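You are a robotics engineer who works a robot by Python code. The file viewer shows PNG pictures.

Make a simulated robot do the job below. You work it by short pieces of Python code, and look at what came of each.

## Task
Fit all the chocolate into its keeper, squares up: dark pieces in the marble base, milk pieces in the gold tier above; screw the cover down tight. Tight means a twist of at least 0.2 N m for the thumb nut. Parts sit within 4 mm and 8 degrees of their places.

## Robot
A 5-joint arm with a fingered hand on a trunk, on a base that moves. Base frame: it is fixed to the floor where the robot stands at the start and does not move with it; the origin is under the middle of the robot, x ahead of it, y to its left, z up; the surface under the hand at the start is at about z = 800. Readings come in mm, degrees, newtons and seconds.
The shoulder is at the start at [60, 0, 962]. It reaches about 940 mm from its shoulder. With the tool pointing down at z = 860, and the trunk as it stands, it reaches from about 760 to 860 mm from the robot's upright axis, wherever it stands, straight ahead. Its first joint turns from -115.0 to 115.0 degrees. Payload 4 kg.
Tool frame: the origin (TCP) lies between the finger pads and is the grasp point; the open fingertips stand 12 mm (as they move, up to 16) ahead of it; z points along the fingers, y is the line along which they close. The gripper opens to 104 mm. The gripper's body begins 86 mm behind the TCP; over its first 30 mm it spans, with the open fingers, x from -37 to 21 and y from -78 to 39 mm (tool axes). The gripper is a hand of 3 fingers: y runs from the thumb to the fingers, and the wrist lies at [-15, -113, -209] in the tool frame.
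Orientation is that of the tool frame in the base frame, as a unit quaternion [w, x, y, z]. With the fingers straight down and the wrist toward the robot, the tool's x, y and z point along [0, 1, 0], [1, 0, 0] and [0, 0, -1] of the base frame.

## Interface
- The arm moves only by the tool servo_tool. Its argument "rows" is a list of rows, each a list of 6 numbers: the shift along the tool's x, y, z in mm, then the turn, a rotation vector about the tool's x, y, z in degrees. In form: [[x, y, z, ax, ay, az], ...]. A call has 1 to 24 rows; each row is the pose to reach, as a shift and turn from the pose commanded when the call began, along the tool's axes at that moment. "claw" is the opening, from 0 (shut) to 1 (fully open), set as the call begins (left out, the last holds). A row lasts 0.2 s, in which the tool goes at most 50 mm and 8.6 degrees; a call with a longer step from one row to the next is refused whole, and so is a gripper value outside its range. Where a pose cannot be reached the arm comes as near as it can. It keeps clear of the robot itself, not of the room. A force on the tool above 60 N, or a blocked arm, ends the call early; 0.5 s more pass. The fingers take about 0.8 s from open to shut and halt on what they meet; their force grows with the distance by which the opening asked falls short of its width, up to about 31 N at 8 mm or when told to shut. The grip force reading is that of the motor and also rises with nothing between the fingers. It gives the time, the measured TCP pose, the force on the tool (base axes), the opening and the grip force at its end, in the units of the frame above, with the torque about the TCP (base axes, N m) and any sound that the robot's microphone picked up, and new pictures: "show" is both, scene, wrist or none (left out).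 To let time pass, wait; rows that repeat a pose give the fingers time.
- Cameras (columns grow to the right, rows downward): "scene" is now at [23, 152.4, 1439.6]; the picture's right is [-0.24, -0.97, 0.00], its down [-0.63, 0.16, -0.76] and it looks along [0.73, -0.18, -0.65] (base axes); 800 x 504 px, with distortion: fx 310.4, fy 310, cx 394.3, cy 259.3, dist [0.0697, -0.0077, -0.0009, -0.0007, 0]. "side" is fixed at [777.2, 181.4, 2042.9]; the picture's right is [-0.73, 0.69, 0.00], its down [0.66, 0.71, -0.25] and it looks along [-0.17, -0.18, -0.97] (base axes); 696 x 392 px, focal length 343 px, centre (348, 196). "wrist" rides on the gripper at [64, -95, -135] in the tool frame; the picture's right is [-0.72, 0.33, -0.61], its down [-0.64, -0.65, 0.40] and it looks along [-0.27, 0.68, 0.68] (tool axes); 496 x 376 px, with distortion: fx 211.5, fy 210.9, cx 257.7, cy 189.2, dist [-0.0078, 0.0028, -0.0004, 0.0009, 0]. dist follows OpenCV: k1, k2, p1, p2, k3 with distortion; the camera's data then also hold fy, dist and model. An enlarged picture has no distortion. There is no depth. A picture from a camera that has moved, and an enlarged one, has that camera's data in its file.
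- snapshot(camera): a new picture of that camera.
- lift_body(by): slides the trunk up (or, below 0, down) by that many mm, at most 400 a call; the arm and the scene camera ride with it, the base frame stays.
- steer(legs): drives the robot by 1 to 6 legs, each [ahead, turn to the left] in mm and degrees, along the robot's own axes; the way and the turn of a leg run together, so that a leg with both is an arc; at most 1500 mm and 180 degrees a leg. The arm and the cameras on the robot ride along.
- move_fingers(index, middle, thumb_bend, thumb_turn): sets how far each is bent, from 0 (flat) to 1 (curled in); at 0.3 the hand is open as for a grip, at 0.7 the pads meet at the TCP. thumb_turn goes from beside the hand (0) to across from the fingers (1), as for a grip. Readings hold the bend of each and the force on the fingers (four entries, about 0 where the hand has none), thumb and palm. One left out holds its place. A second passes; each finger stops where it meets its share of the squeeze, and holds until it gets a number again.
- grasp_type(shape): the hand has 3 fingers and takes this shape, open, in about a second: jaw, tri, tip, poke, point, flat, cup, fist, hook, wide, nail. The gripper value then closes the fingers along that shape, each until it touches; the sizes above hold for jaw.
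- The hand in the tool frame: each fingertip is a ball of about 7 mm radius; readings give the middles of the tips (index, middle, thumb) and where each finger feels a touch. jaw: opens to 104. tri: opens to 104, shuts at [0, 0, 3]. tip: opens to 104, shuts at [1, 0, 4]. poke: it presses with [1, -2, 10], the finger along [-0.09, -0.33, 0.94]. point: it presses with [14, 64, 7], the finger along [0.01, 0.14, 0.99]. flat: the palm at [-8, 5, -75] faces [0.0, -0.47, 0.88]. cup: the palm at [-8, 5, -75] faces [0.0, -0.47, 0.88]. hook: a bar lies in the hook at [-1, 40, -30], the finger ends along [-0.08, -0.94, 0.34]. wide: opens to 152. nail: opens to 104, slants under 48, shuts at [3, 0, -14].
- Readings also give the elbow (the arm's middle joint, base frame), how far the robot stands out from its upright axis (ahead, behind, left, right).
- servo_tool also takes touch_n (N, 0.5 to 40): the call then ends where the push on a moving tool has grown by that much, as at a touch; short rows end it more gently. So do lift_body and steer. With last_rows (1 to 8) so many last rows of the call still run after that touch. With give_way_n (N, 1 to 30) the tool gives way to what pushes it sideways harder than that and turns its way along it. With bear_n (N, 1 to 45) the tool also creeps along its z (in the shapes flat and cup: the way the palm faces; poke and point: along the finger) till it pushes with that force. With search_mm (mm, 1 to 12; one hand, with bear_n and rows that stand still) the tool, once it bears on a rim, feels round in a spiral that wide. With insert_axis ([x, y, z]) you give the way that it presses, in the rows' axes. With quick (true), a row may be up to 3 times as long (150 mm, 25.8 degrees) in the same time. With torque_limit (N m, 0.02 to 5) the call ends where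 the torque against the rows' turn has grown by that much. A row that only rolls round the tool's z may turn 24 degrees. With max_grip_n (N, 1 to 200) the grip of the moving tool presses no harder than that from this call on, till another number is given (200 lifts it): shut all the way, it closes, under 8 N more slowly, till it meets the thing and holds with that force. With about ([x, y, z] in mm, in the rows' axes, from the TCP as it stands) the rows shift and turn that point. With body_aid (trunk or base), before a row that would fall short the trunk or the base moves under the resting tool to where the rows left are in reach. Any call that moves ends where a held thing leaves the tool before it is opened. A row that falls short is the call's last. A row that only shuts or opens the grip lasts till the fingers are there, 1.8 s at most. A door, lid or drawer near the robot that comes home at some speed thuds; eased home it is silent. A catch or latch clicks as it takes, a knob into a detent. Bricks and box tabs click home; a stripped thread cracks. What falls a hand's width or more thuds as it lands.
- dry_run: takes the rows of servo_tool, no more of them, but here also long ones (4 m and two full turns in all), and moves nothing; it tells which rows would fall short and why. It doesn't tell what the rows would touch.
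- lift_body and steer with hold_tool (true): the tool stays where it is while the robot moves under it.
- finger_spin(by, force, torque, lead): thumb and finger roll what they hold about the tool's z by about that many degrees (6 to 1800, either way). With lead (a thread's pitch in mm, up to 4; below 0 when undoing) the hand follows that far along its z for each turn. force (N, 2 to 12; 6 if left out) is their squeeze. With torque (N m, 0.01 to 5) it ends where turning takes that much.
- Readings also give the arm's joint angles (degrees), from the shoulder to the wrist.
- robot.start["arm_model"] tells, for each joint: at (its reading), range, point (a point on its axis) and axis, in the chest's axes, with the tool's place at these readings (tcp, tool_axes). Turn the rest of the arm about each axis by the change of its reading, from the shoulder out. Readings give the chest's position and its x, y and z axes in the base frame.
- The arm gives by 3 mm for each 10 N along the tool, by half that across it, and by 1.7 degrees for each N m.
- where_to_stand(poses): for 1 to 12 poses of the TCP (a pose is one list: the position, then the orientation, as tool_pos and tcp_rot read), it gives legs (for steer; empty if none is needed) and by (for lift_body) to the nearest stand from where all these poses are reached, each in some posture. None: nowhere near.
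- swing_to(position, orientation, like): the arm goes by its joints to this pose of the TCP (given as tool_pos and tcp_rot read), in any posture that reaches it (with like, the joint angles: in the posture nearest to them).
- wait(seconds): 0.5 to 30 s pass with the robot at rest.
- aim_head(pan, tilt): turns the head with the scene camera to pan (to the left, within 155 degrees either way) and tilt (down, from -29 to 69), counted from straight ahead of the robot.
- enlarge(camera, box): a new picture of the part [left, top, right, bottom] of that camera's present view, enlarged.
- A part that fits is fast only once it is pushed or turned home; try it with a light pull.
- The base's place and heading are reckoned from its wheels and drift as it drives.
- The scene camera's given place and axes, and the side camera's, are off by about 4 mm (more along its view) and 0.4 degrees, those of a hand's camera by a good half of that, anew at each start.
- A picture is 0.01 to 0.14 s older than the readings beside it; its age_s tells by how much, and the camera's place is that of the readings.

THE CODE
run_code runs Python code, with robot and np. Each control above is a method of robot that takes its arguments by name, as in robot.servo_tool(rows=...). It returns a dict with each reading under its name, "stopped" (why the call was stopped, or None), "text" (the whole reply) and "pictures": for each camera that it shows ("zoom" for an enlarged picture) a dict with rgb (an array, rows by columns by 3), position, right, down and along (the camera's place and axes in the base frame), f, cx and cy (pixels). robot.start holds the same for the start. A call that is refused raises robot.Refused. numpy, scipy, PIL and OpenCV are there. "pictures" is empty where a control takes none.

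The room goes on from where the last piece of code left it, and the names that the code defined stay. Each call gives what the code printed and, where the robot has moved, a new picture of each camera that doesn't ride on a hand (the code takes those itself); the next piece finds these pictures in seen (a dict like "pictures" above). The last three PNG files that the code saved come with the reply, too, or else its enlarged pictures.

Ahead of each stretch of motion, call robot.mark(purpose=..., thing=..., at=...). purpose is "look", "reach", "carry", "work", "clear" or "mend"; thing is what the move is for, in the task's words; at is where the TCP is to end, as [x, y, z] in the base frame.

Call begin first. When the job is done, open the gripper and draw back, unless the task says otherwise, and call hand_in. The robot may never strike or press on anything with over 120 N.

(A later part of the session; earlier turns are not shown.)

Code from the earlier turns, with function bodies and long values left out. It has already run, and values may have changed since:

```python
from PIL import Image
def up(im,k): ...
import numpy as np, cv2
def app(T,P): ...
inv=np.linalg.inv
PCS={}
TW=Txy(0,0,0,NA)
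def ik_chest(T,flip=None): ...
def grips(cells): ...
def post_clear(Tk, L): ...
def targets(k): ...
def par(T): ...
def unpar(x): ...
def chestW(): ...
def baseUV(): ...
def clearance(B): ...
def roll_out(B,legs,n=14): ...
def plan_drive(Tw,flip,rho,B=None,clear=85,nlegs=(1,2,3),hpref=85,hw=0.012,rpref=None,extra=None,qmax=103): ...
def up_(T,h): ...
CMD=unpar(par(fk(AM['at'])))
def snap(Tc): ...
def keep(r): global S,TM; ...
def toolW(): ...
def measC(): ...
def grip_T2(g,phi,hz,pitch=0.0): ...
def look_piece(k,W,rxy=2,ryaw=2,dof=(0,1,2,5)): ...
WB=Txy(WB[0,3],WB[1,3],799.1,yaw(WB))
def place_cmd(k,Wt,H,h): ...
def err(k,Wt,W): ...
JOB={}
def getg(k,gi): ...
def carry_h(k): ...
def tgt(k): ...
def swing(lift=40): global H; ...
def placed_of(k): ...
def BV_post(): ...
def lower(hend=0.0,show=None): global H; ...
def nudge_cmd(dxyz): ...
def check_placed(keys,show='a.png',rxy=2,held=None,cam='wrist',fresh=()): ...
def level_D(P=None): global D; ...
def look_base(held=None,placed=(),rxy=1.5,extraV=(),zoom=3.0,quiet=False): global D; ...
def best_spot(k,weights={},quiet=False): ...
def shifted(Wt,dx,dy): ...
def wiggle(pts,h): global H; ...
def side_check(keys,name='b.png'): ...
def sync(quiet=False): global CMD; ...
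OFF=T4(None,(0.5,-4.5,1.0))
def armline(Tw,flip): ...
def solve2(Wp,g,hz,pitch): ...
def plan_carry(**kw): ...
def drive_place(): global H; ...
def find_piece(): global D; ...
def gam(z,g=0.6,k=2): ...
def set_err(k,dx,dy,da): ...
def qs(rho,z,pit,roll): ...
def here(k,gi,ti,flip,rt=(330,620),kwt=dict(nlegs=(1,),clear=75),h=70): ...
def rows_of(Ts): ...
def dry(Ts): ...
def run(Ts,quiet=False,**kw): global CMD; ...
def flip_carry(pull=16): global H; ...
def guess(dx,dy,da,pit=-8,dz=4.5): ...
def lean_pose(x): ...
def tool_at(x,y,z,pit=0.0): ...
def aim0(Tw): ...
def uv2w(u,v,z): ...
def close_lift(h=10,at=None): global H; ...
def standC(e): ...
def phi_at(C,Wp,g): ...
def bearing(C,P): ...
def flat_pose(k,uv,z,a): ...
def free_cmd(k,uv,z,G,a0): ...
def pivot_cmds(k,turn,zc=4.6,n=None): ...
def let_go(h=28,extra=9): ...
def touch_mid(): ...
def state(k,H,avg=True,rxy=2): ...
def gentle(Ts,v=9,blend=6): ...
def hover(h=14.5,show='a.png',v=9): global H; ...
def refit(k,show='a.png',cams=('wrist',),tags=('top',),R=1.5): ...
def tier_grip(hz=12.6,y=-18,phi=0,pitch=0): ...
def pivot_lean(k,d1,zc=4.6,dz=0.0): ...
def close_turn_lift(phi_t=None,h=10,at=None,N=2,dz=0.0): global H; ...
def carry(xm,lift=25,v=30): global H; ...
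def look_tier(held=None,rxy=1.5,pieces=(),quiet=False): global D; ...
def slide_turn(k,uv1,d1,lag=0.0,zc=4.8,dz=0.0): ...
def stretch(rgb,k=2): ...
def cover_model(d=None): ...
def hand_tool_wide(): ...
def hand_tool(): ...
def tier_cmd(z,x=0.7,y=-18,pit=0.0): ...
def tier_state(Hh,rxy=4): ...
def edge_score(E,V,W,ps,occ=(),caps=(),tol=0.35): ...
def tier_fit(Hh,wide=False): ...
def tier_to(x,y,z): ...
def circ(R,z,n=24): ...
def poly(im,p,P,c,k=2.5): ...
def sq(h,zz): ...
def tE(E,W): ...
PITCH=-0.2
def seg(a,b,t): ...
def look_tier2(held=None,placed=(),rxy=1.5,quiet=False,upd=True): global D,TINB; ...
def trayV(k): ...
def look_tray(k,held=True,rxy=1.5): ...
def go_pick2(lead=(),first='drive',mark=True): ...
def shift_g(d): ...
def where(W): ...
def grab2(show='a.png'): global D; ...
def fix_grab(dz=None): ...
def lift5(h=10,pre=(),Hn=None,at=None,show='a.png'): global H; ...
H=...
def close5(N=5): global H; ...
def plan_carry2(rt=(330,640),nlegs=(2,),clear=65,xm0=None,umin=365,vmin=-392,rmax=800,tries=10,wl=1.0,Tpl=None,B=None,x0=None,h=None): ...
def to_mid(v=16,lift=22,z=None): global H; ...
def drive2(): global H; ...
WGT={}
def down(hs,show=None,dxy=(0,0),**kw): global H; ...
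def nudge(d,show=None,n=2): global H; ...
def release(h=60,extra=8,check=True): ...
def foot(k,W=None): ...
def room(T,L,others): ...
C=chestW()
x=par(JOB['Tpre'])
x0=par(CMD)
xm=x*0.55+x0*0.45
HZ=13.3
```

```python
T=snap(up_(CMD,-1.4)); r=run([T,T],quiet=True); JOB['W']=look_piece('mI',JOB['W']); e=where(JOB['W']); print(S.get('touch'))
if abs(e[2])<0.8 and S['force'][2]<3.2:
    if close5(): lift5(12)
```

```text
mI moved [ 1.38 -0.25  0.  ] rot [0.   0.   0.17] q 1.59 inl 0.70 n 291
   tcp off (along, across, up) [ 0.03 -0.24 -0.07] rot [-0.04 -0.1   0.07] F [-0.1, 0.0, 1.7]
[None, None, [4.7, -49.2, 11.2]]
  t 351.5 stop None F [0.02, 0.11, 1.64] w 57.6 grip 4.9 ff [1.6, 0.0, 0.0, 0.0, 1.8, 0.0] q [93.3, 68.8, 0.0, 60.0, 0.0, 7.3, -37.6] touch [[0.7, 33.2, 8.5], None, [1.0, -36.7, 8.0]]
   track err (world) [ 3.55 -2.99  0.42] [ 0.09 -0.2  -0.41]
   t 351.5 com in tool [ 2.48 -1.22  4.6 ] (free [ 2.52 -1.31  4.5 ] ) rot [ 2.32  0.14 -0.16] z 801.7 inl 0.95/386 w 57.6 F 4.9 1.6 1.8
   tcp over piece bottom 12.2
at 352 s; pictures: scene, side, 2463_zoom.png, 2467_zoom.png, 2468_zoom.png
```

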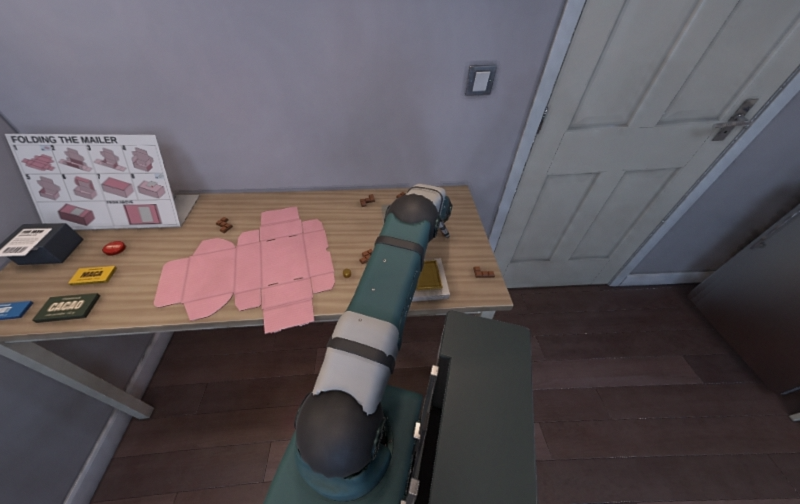

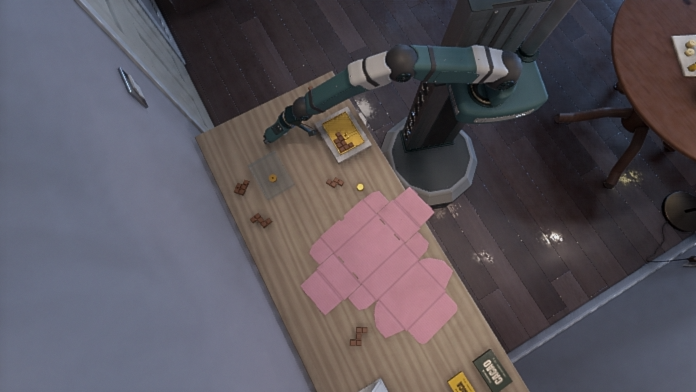

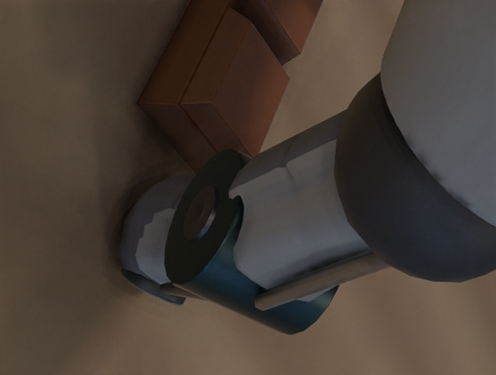

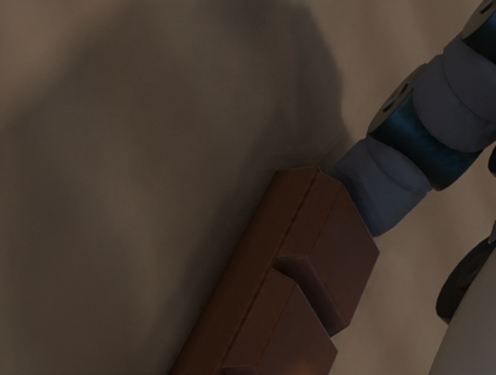

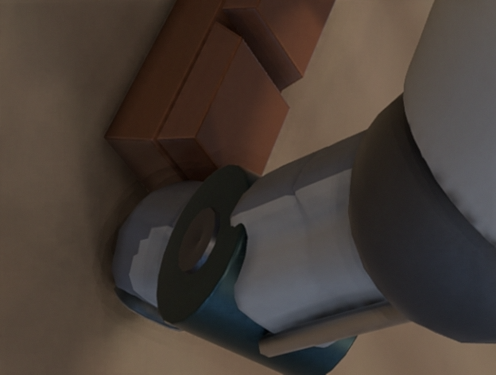

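```python
lift5(10)
```

```text
t 352.4 com in tool [ 2.74 -1.25  5.1 ] (free [ 3.14 -1.81  4.3 ] ) rot [-0.47 -0.38 -0.79] z 810.2 inl 0.91/373 w 54.7 F 5.5 4.2 4.0
   tcp over piece bottom 12.8 [[0.4, 28.0, 4.7], None, [1.0, -31.4, 5.0]] tilt [ 1.89 -0.26]
at 352 s; pictures: scene, side, a.png
```

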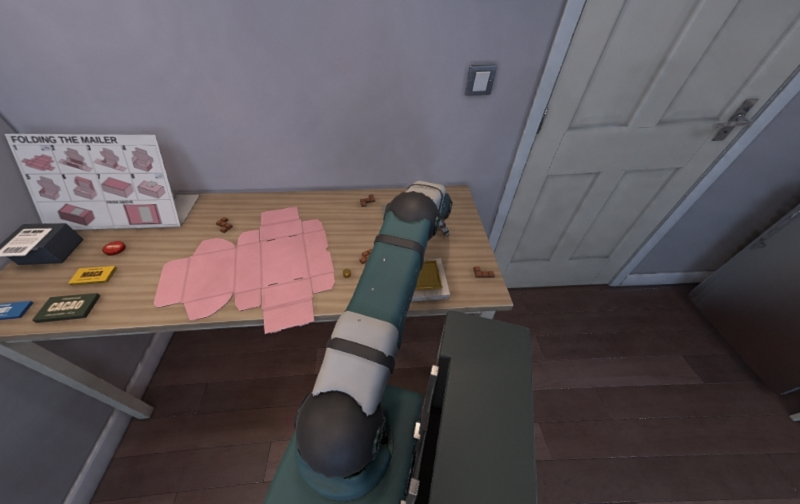

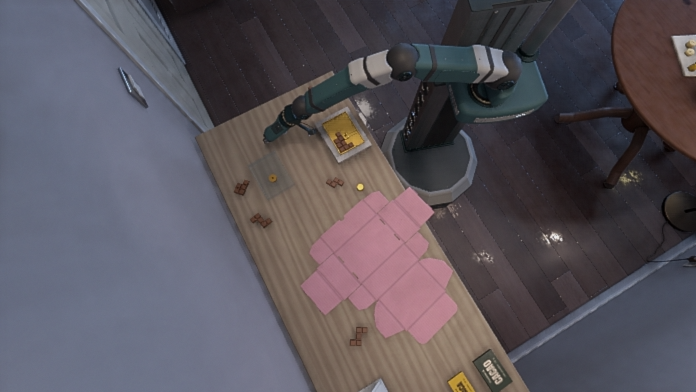

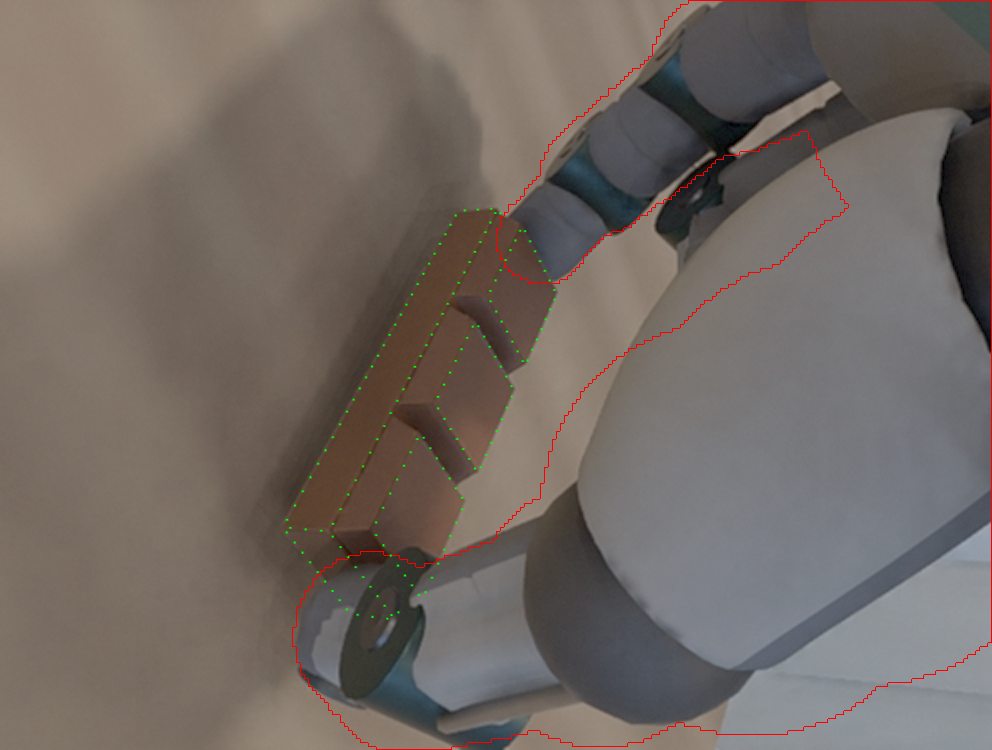

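```python
def carry_here(h=26,v=16,lift=20,frac=0.55):
    global H
    k=JOB['k']; level_D(toolW()[:3,3]); JOB['Wt']=best_spot(k,WGT); T2,a=place_cmd(k,JOB['Wt'],H,h); print('   lean needed %.2f'%a)
    x0=par(CMD); x2=par(T2); x1=x0+(x2-x0)*0.08; x1[2]=x0[2]+lift; xm=x0+(x2-x0)*frac; xm[2]=x2[2]+2
    r=run(gentle([CMD,unpar(x1),unpar(xm),T2],v,blend=25),quiet=True); assert not r['stopped']
    H=state(k,H); print('   tcp over bottom %.1f'%inv(H)[2,3]); look_tray(k,rxy=5)
    if placed_of(k): check_placed(placed_of(k),show=None,rxy=0,held=(k,H))
    JOB['Wt']=best_spot(k,WGT); print('   lean needed %.2f'%place_cmd(k,JOB['Wt'],H,14)[1],'err',err(k,JOB['Wt'],toolW()@H))
    Image.fromarray(up(robot.snapshot(camera='wrist')['pictures']['wrist']['rgb'],2)).save('a.png')
carry_here(h=22,frac=0.45)
```

```text
spot [ 0.09 -0.22] -0.06 gaps {'mS1': 0.8, None: 0.74, 'mP': 0.74} least later 0.50
   lean needed 4.86
   t 356.5 com in tool [ 2.73 -1.74  4.77] (free [ 2.83 -1.94  4.53] ) rot [-0.31 -0.16  1.42] z 855.8 inl 0.90/363 w 53.9 F 5.2 4.7 4.3
   tcp over bottom 12.5
   tier seen off by [-0.36 -1.29  2.65 -0.05] tilt [0.09 0.21] q 1.71 score 0.90/0.81 (1) inl 0.76 n 1183 alone-joint [-0.03 -0.03  0.   -0.2 ]
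   mS2 err [ 0.26 -0.02 -0.13] inl 0.88 n 347 | free [ 0.41 -0.05 -0.12 -0.08 -0.23 -0.11] inl 0.88
   mT err [-0.07 -0.05  0.44] inl 0.90 n 468 | free [ 0.1  -0.09 -0.13 -0.34 -0.27  0.34] inl 0.88
   spot [ 0.09 -0.19] -0.03 gaps {'mS1': 0.8, None: 0.79, 'mP': 0.77} least later 0.55
   lean needed 5.73 err [-0.54 -1.29 20.25  3.86 -2.39  1.28]
at 356 s; pictures: scene, side, a.png
```

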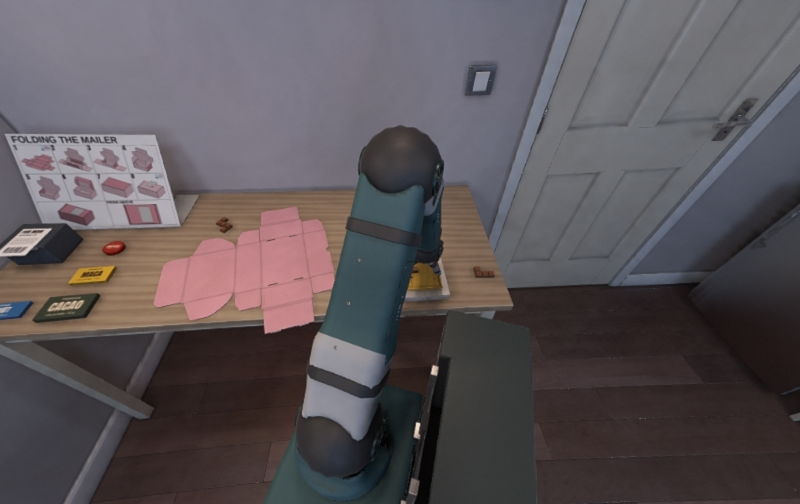

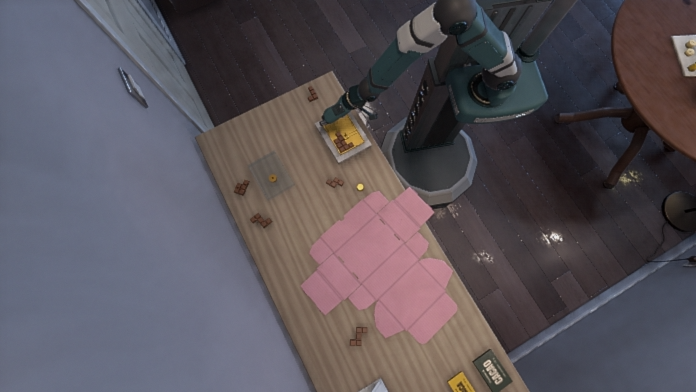

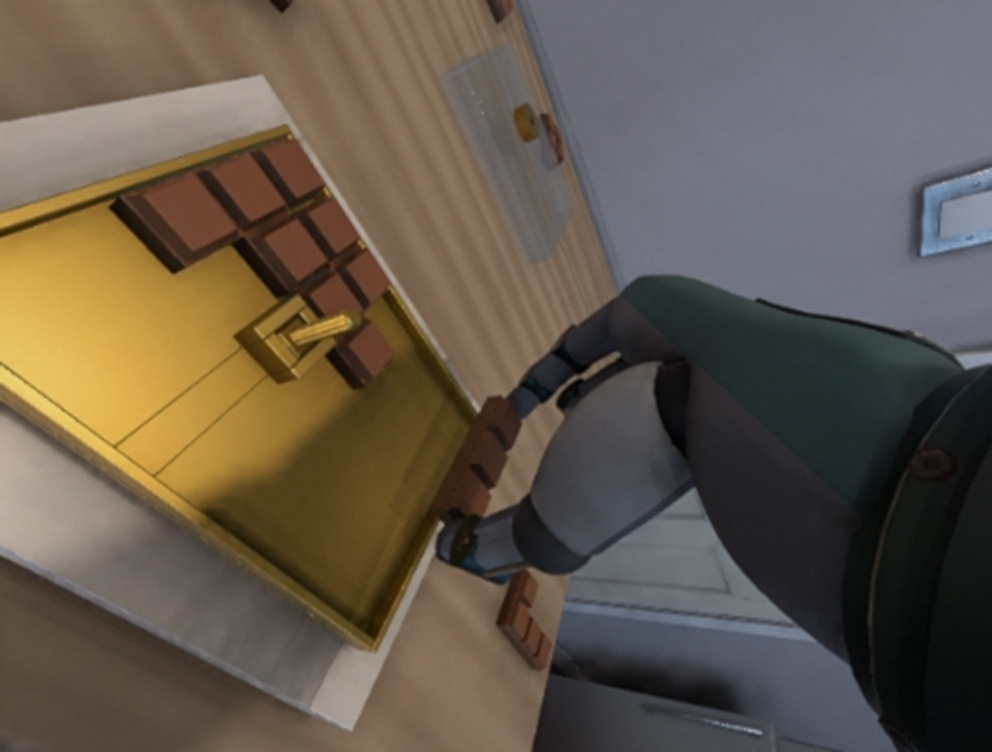

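```python
k='mI'; Tpl=JOB['Wt']@inv(H); b=plan_drive(Tpl,False,(330,600),nlegs=(1,),clear=70,hpref=72,hw=0.05,qmax=106)
print([round(post_clear(inv(WB)@standC(e)@measC(),JOB['g']['L']),1) for e in b['P']]); print([ (inv(WB)@standC(e)@measC()@H)[:3,3].round(1).tolist() for e in b['P'][[0,-1]]])
```

```text
legs [[63.5, 0.39]] end [-26.  43.  72.] rho 418 q1 102 az -30.1 clear 158 cost 1.5
[np.float64(59.7), np.float64(56.1), np.float64(52.7), np.float64(49.4), np.float64(46.3), np.float64(43.1), np.float64(38.7), np.float64(34.4), np.float64(30.0), np.float64(25.7), np.float64(21.4), np.float64(17.0), np.float64(12.7), np.float64(8.4), np.float64(4.1)]
[[38.6, -80.7, 55.7], [61.2, -17.3, 55.7]]
at 356 s; pictures: none, as the robot has not moved
```

```python
Tpre=snap(inv(b['C'])@up_(Tpl,21)@OFF); print(par(CMD),par(Tpre)); JOB.update(place=b,Tpre2=Tpre)
r=run(gentle([CMD,Tpre],14),quiet=True); assert not r['stopped']
drive2()
```

```text
[ 543.74  -96.   -246.11  135.72  -32.79] [ 556.3  -102.95 -247.08  135.73  -39.83]
  t 359.2 stop None F [0.3, -0.9, -0.4] w 54.4 grip 5.1 ff [4.2, 0.1, 0.0, 0.1, 4.0, 0.0] q [101.8, 36.6, 0.0, 117.7, 0.0, -18.6, -40.3] touch [[-0.1, 28.0, 4.9], None, [1.7, -31.2, 4.9]]
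   base [-26.23  44.27  71.77] track [-0.47 -5.51 -0.09]
   t 359.2 com in tool [ 3.03 -1.37  4.92] (free [ 3.24 -1.75  4.41] ) rot [-0.42 -0.06 -1.61] z 851.8 inl 0.80/376 w 54.4 F 5.1 4.2 4.0
   tcp over bottom 12.7
   tier seen off by [ 0.23  1.14 -0.48  0.07] tilt [0.12 0.08] q 1.97 score 0.85/0.87 (5) inl 0.83 n 1208 alone-joint [ 0.12 -0.03 -0.37 -0.02]
   mS2 err [ 0.3  -0.05 -0.18] inl 0.94 n 333 | free [ 0.27 -0.03  0.1   0.02 -0.25 -0.08] inl 0.96
   mT err [ 0.   -0.04  0.34] inl 0.89 n 462 | free [-0.04 -0.08  0.12 -0.29 -0.14  0.31] inl 0.90
   spot [ 0.09 -0.18] -0.02 gaps {'mS1': 0.8, None: 0.8, 'mP': 0.78} least later 0.59
   lean needed -1.76 err [ 1.48 -2.07 19.12 -0.85 -0.03 -1.28]
at 359 s; pictures: scene, side, a.png
```

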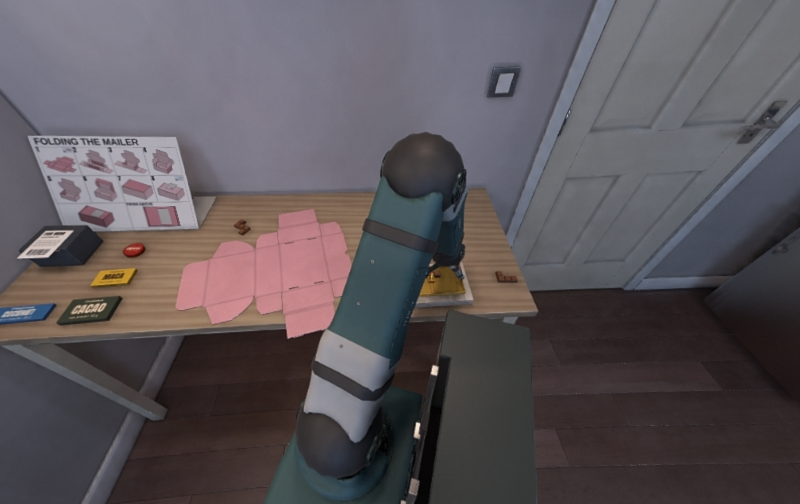

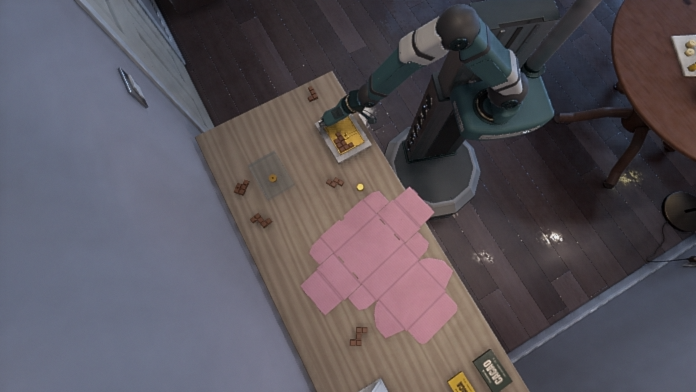

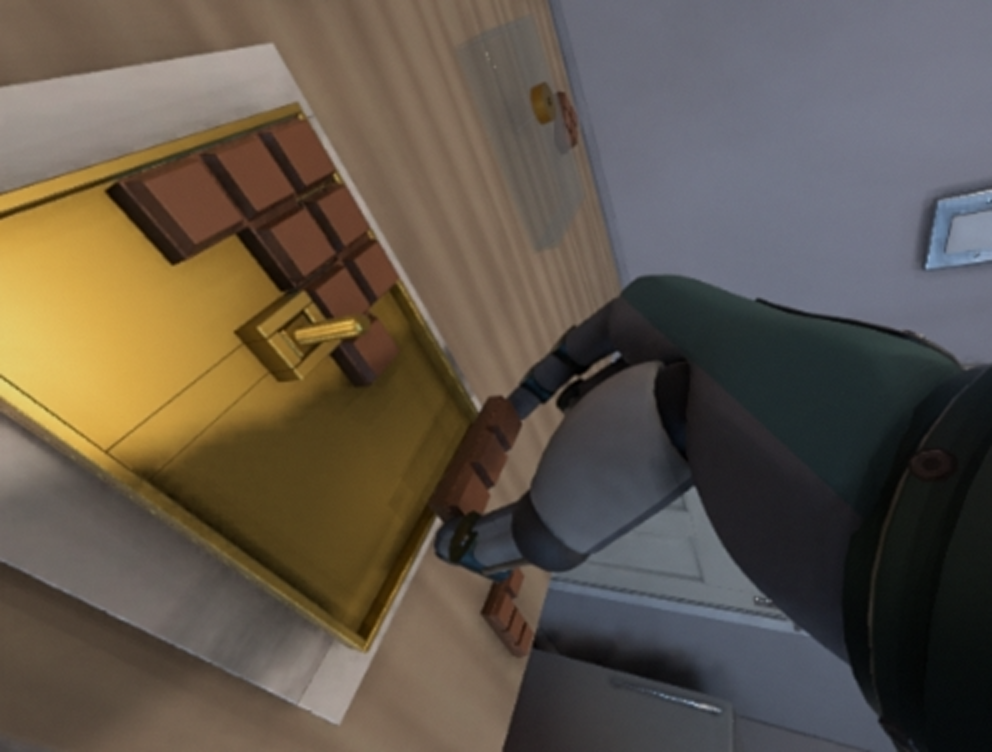

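```python
e=down([18.3,16.5,13.5,10.8,9.2,8.8],'a.png')
```

```text
t 360.6 stop None F [0.3, 0.7, -0.6] w 54.4 grip 4.9 ff [4.3, 0.0, 0.0, 0.1, 4.0, 0.1] q [101.6, 37.9, 0.0, 117.6, 0.0, -19.6, -41.9] touch [[0.1, 28.3, 4.3], None, [1.4, -31.3, 5.5]]
   track err (world) [ 4.62 -3.5   0.17] [-0.11 -0.41 -0.37]
   t 360.6 com in tool [ 2.75 -1.16  5.37] (free [ 2.64 -0.88  5.67] ) rot [-1.09 -0.09  0.28] z 841.9 inl 0.91/369 w 54.4 F 4.9 4.3 4.0
   tier seen off by [ 0.26 -0.07  0.1   0.1 ] tilt [-0.03  0.16] q 0.00 score 0.92/0.92 (1) inl 0.63 n 918 alone-joint [ 0.01 -0.03 -0.25 -0.1 ]
   err [-0.23 -1.27  8.56 -2.13  0.71  0.14] tcp over bottom 12.9
at 361 s; pictures: scene, side, a.png
```

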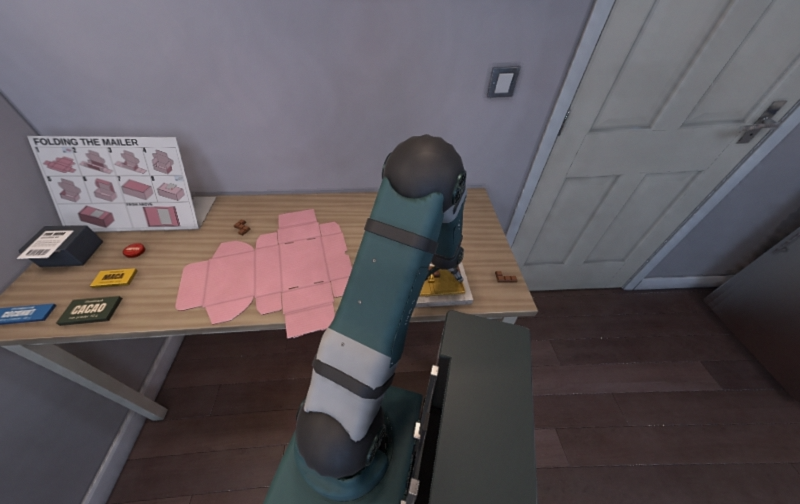

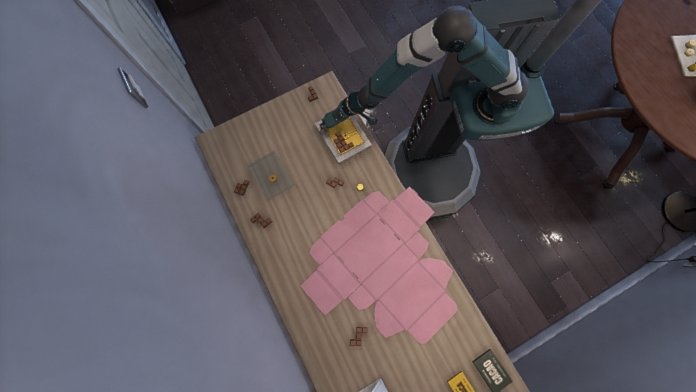

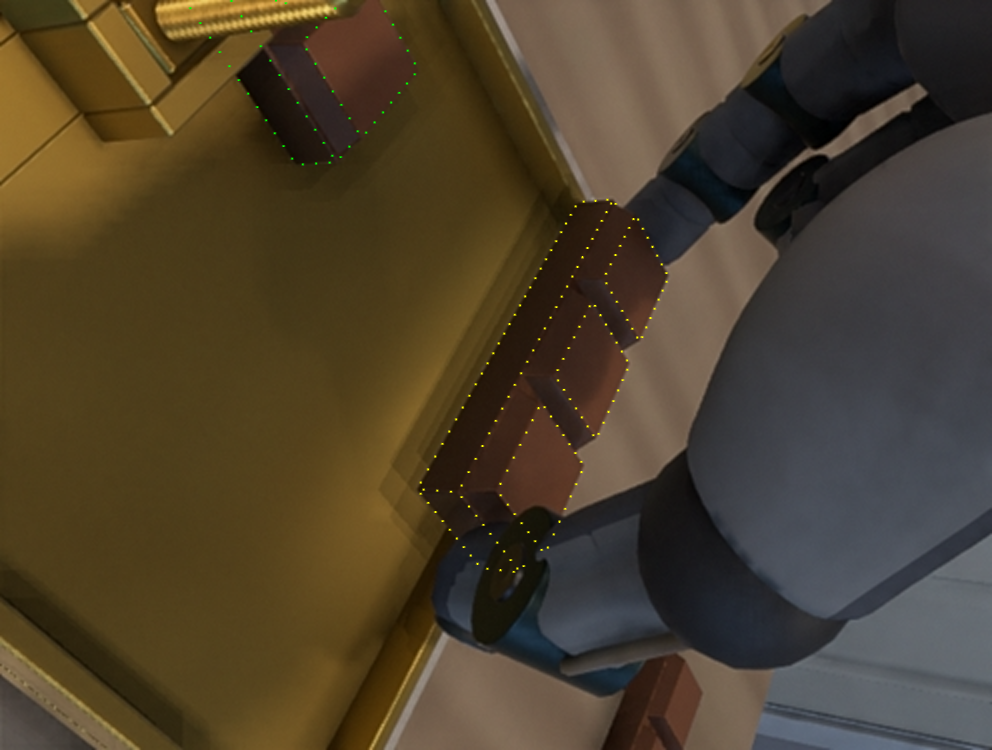

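```python
e=down([8.5,8.2,7.4,6,4.8,4.2,4.1],'a.png',dxy=(0,0.25),touch_n=2.5)
```

```text
t 362.2 stop None F [-0.2, 0.0, 0.2] w 53.9 grip 4.6 ff [5.5, 0.0, 0.1, 0.0, 4.1, 0.0] q [101.5, 38.5, 0.0, 117.1, 0.0, -19.0, -41.6] touch [[0.8, 28.3, 4.7], None, [0.0, -31.6, 5.4]]
   track err (world) [ 5.25 -3.52  0.27] [ 0.01 -0.39 -0.46]
   t 362.2 com in tool [ 2.83 -1.21  5.4 ] (free [ 3.03 -1.59  4.91] ) rot [ 2.05 -0.29  2.11] z 837.2 inl 0.88/363 w 53.9 F 4.6 5.5 4.1
   tier seen off by [ 0.48  0.42 -0.29 -0.15] tilt [-0.02  0.1 ] q 0.00 score 0.89/0.91 (1) inl 0.79 n 942 alone-joint [ 0.12  0.   -0.28 -0.09]
   err [ 0.53 -0.01  4.31  0.43  0.97  2.27] tcp over bottom 13.1
at 362 s; pictures: scene, side, a.png
```

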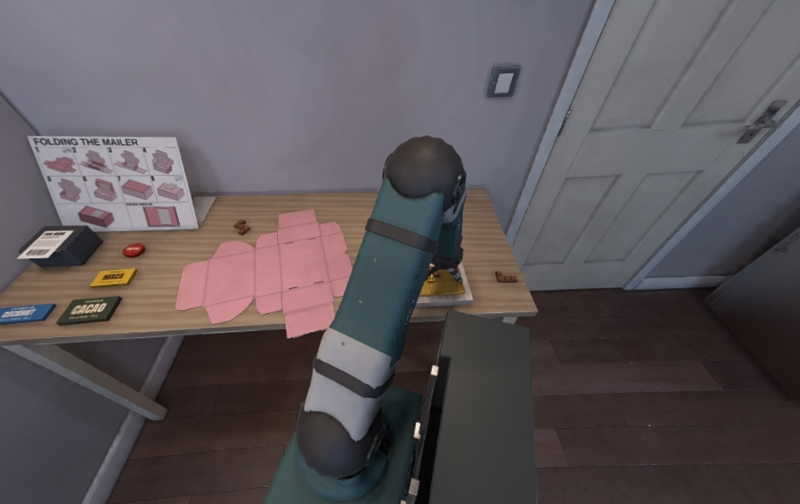

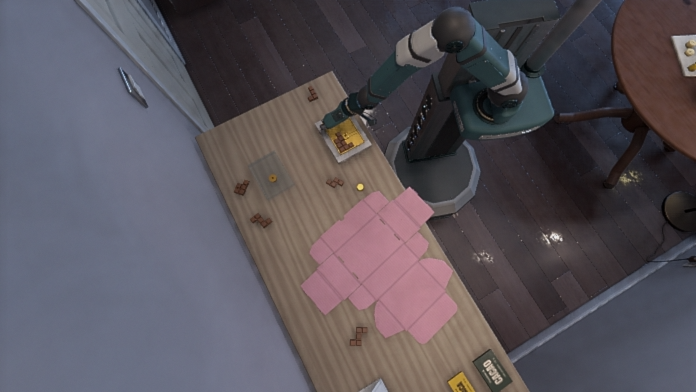

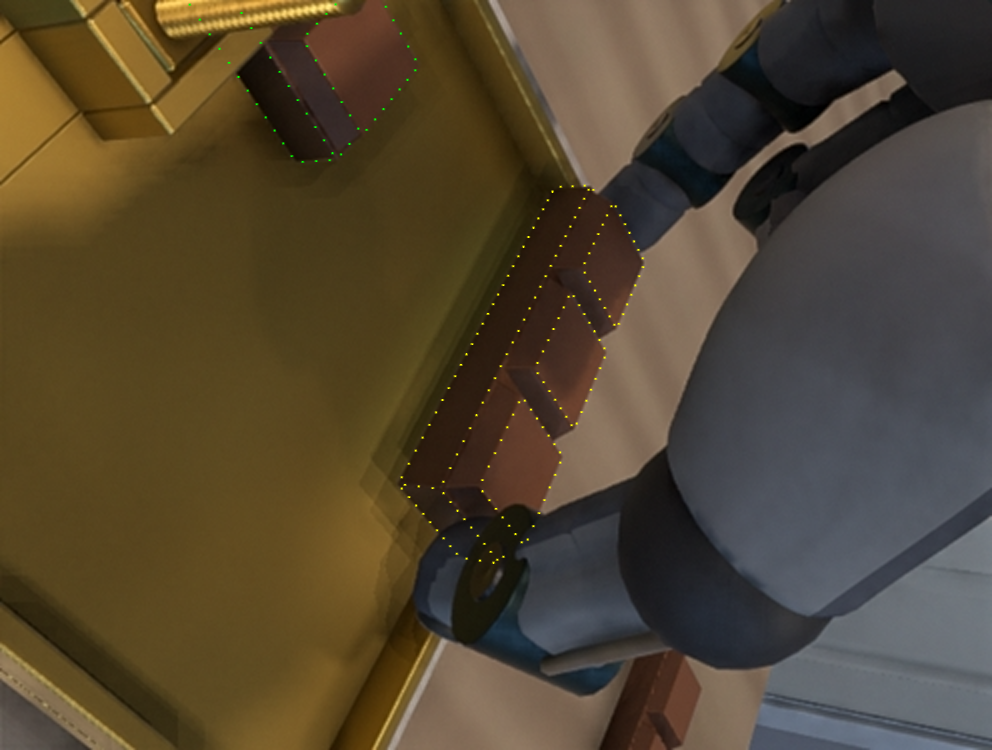

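```python
e=down([4.8,5.0,5.0],'a.png',dxy=(-0.1,0))
```

```text
t 362.9 stop None F [0.4, 0.3, 1.2] w 53.9 grip 5.0 ff [4.8, 0.1, 0.0, 0.1, 3.8, 0.0] q [101.8, 38.4, 0.0, 118.1, 0.0, -20.8, -38.7] touch [[1.4, 27.7, 5.3], None, [0.3, -31.0, 4.8]]
   track err (world) [ 4.81 -3.27 -1.01] [-0.07 -0.3  -0.43]
   t 362.9 com in tool [ 2.61 -1.24  5.34] (free [ 2.88 -1.76  4.67] ) rot [-1.8   0.67  0.66] z 837.0 inl 0.85/356 w 53.9 F 5.0 4.8 3.8
   tier seen off by [ 0.49 -0.98 -0.24  0.08] tilt [0.08 0.05] q 0.00 score 0.87/0.93 (1) inl 0.71 n 846 alone-joint [ 0.05 -0.2  -0.17 -0.01]
   err [-1.38  0.67  4.25 -0.25 -0.29  0.58] tcp over bottom 12.9
at 363 s; pictures: scene, side, a.png
```

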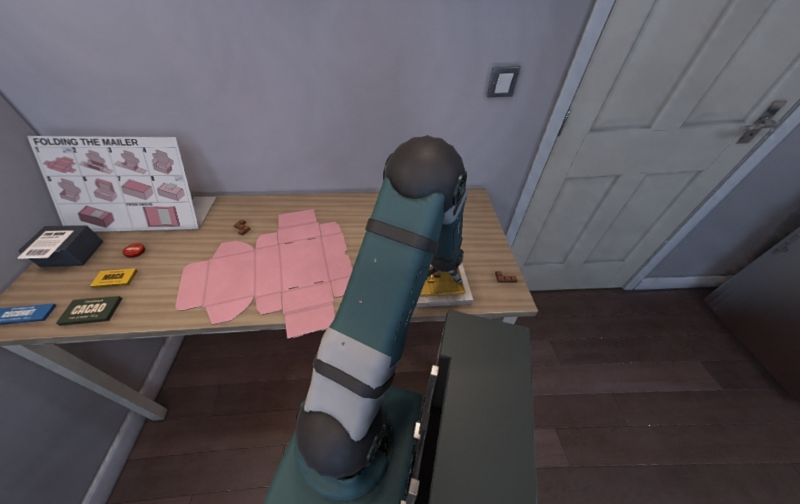

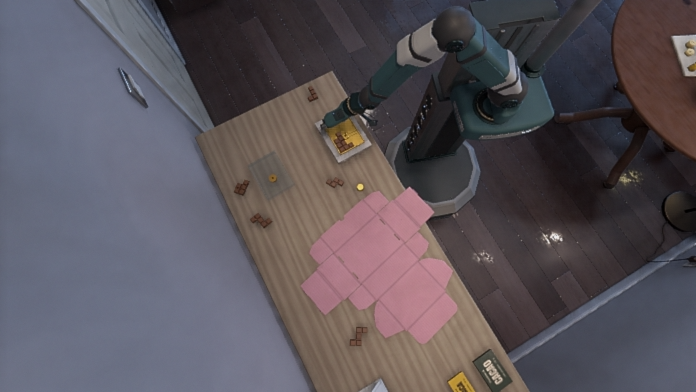

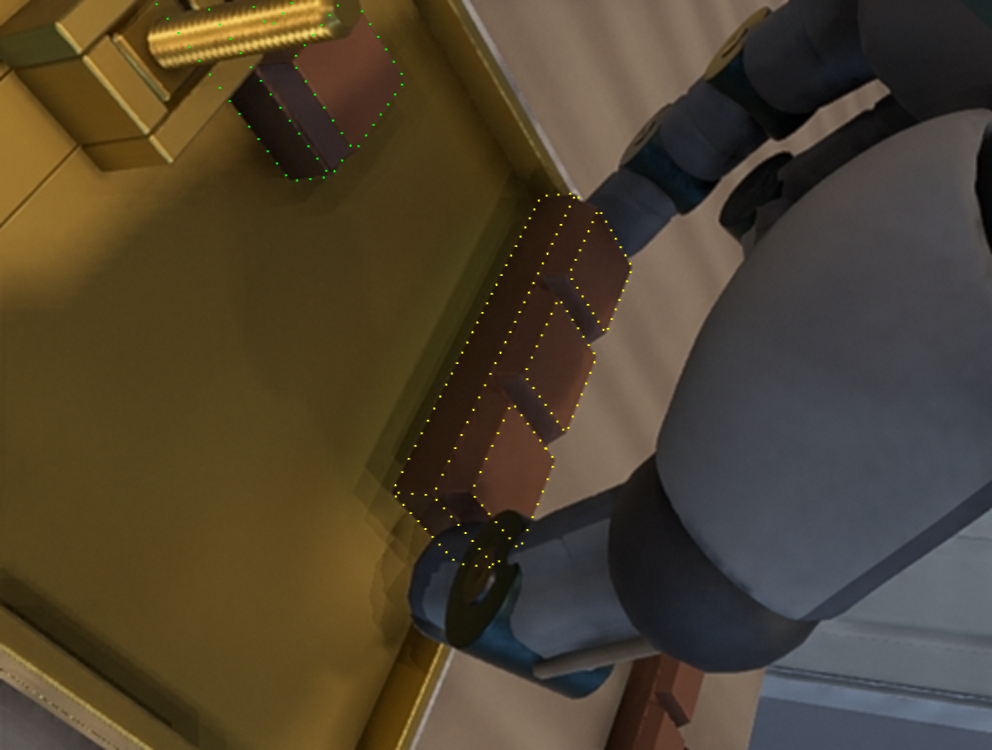

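```python
e=nudge([1.5,-1.0,0.2],'a.png',n=3)
```

```text
t 363.9 com in tool [ 2.43 -1.2   5.46] (free [ 2.58 -1.39  5.1 ] ) rot [ 1.57 -0.15 -1.67] z 837.9 inl 0.88/359 w 53.8 F 5.4 3.9 4.2
   tier seen off by [ 0.03 -0.28 -0.37 -0.34] tilt [0.04 0.02] q 0.00 score 0.84/0.91 (5) inl 0.71 n 844 alone-joint [-0.01 -0.02  0.15 -0.01]
   err [ 0.8  -0.36  5.1   1.33 -0.36 -0.74] F [-0.04, 0.59, 0.12] [[0.2, 28.7, 4.6], None, [0.2, -31.7, 4.6]]
at 364 s; pictures: scene, side, a.png
```

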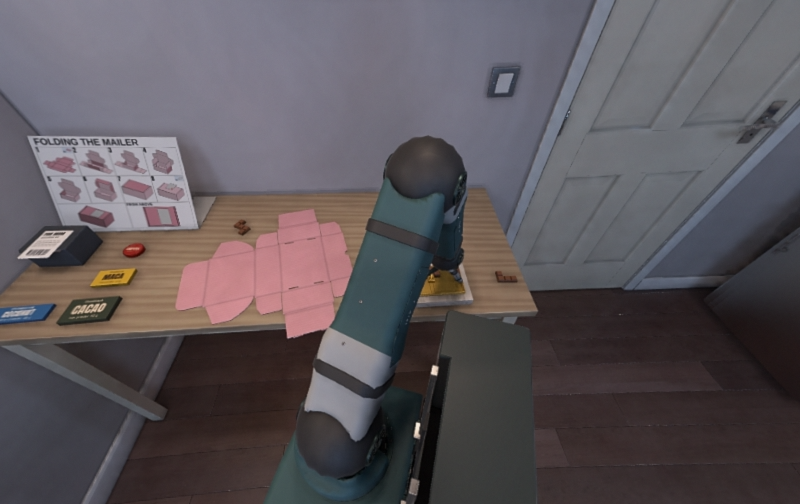

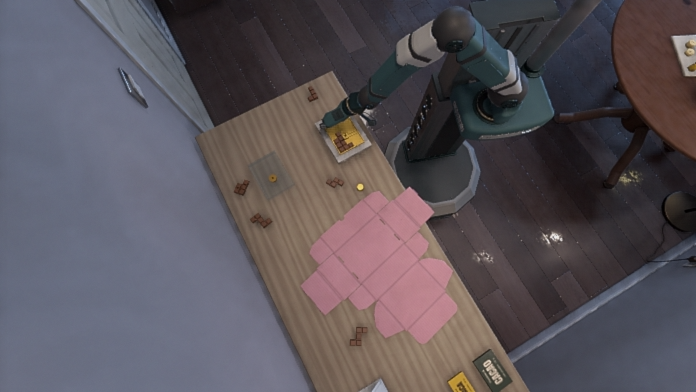

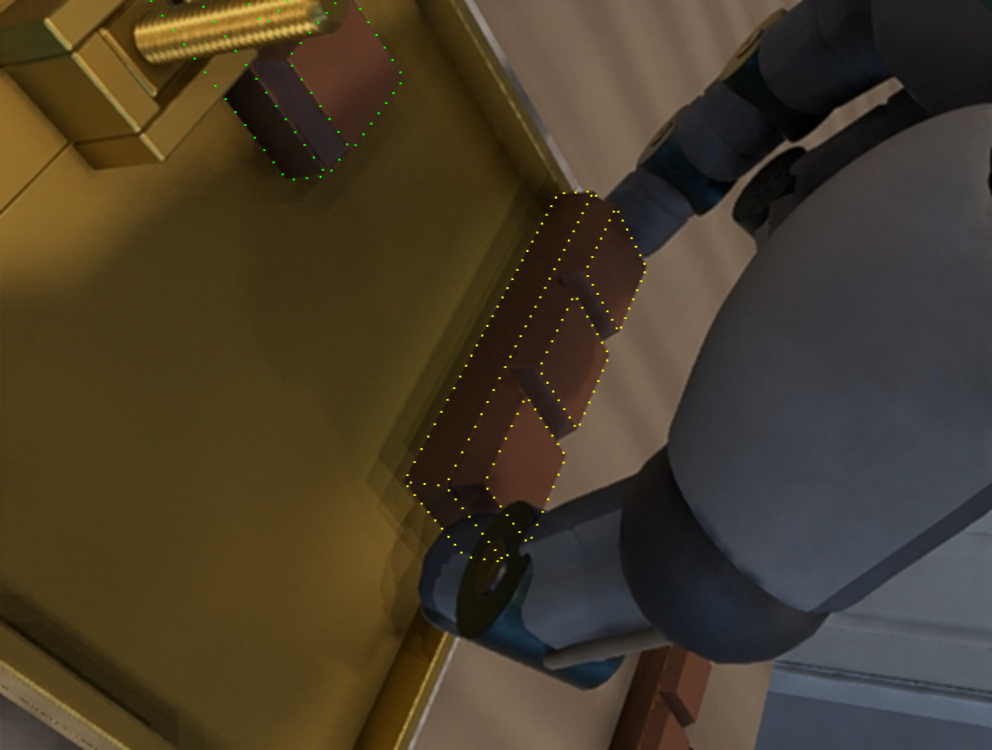

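```python
release(h=55)
for gi,g in enumerate(grips(PCS['mS1']['cells'])): print(gi,g['kind'],g['a'],g['b'],round(g['L']),round(g['off'],1))
for ti,T in enumerate(targets('mS1')):
    for gi in range(8):
        g=getg('mS1',gi); a=app(T,np.r_[g['a'],0]); b=app(T,np.r_[g['b'],0])
        if b[0]-a[0]>20: d=(PCS['mS1']['T'][:3,:3]@np.r_[g['b']-g['a'],0]); d=TW[:3,:3].T@d; print(ti,gi,a[:2],b[:2],'pick dir %.0f'%np.degrees(np.arctan2(d[1],d[0])))
```

```text
t 366.4 stop None F [0.2, 0.2, 1.1] w 66.7 grip 0.1 ff [0.0, 0.0, 0.0, 0.0, 0.0, 0.0] q [101.7, 30.5, 0.0, 118.7, 0.0, -13.5, -38.7] touch None
   track err (world) [ 5.34 -2.73 -0.95] [ 0.02 -0.3  -0.53]
   tier seen off by [-0.08 -0.36  0.41  0.29] tilt [0.2  0.13] q 0.00 score 0.81/0.91 (5) inl 0.71 n 1064 alone-joint [ 0.04 -0.04  0.23 -0.02]
   mS2 err [ 0.01  0.14 -0.04] inl 0.89 n 380 | free [-0.02  0.14  0.08 -0.07 -0.08 -0.05] inl 0.86
   mT err [-0.37  0.17  0.38] inl 0.86 n 485 | free [-0.42  0.12 -0.03 -0.33  0.26  0.36] inl 0.90
   mI err [ 0.28  0.22 -1.27] inl 0.94 n 299 | free [ 0.47  0.11 -0.22  0.22 -0.3  -1.09] inl 0.93
0 flat [-34.7  20. ] [14.7 20. ] 49 0.0
1 flat [14.7 20. ] [-34.7  20. ] 49 0.0
2 flat [ -2.  -14.7] [-2.  34.7] 49 8.0
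3 flat [-2.  34.7] [ -2.  -14.7] 49 8.0
4 flat [-18.    5.3] [-18.   54.7] 49 8.0
5 flat [-18.   54.7] [-18.    5.3] 49 8.0
6 corner [-14.7   5.3] [-5.3 34.7] 31 0.0
7 corner [-5.3 34.7] [-14.7   5.3] 31 0.0
0 3 [-37.72 -62.  ] [ 16.42 -62.  ] pick dir -60
0 5 [-57.72 -78.  ] [ -3.58 -78.  ] pick dir -60
0 7 [-37.72 -62.28] [ -3.58 -76.42] pick dir -82
1 2 [-57.72 -78.  ] [ -3.58 -78.  ] pick dir 120
1 4 [-37.72 -62.  ] [ 16.42 -62.  ] pick dir 120
1 6 [-37.72 -62.28] [ -3.58 -76.42] pick dir 98
at 366 s; pictures: scene, side, a.png
```

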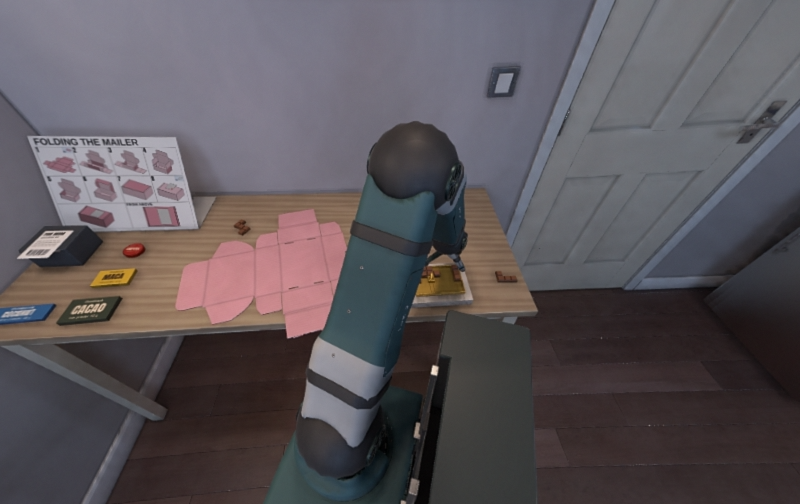

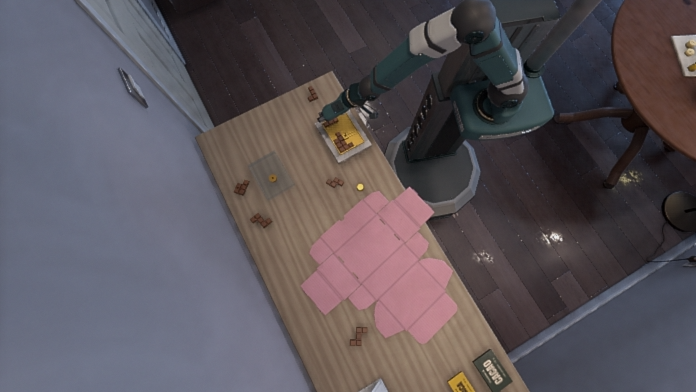

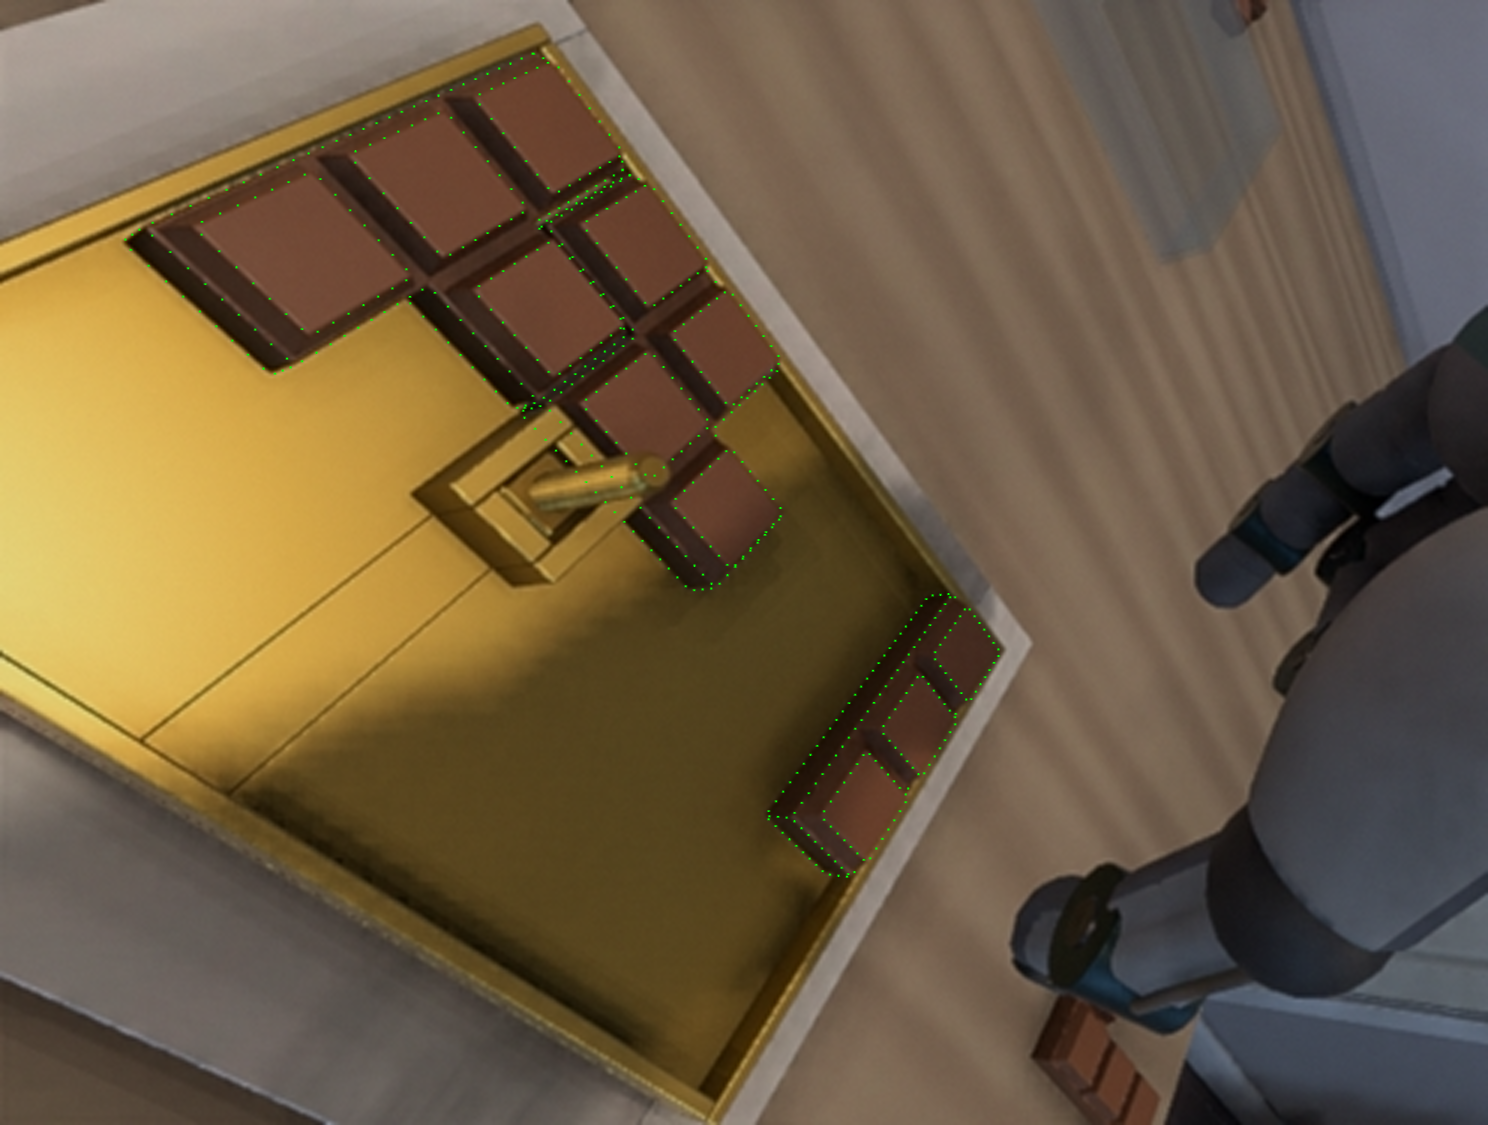

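```python
k='mS1'; g=getg(k,3); g['a']=g['a']+[1.7,0]; g['b']=g['b']+[1.7,0]; B=baseUV(); print(B)
for legs in ([[180,0]],[[220,0]],[[250,-3]],[[220,-4]]):
    P=roll_out(B,np.array(legs,float)); C=standC(P[-1]); ph=phi_at(C,PCS[k]['T'],g); T=inv(C)@PCS[k]['T']@grip_T2(g,ph,HZ,PITCH)
    print(legs,P[-1].round(0),'clear %.0f phi %.1f'%(clearance(P).min(),ph),ik_chest(snap(T))[0],'self',room(PCS[k]['T']@grip_T2(g,ph,HZ,PITCH),g['L']+11,[k])[[0,3,4,7,8,9]])
print(phi_at(chestW(),WB@targets(k)[0],g))
```

```text
[-26.7   43.74  71.7 ]
[[180, 0]] [ 30. 215.  72.] clear 103 phi 27.2 [100.52  47.73   0.   112.16   0.   -24.82  40.06] self [ 5.2  0.8  6.2 21.9 17.3 17.3]
[[220, 0]] [ 42. 253.  72.] clear 100 phi 23.2 [104.14  47.81   0.   109.44   0.   -20.21  35.05] self [ 5.2  0.9  6.8 23.5 17.9 17.9]
[[250, -3]] [ 58. 279.  69.] clear 88 phi 20.3 [104.01  47.37   0.   109.05   0.   -18.09  31.16] self [ 5.1  0.9  7.2 24.6 18.3 18.3]
[[220, -4]] [ 50. 250.  68.] clear 82 phi 22.9 [100.38  46.85   0.   111.82   0.   -21.52  34.72] self [ 5.2  0.9  6.8 23.6 17.9 17.9]
-27.228845888458277
at 366 s; pictures: none, as the robot has not moved
```

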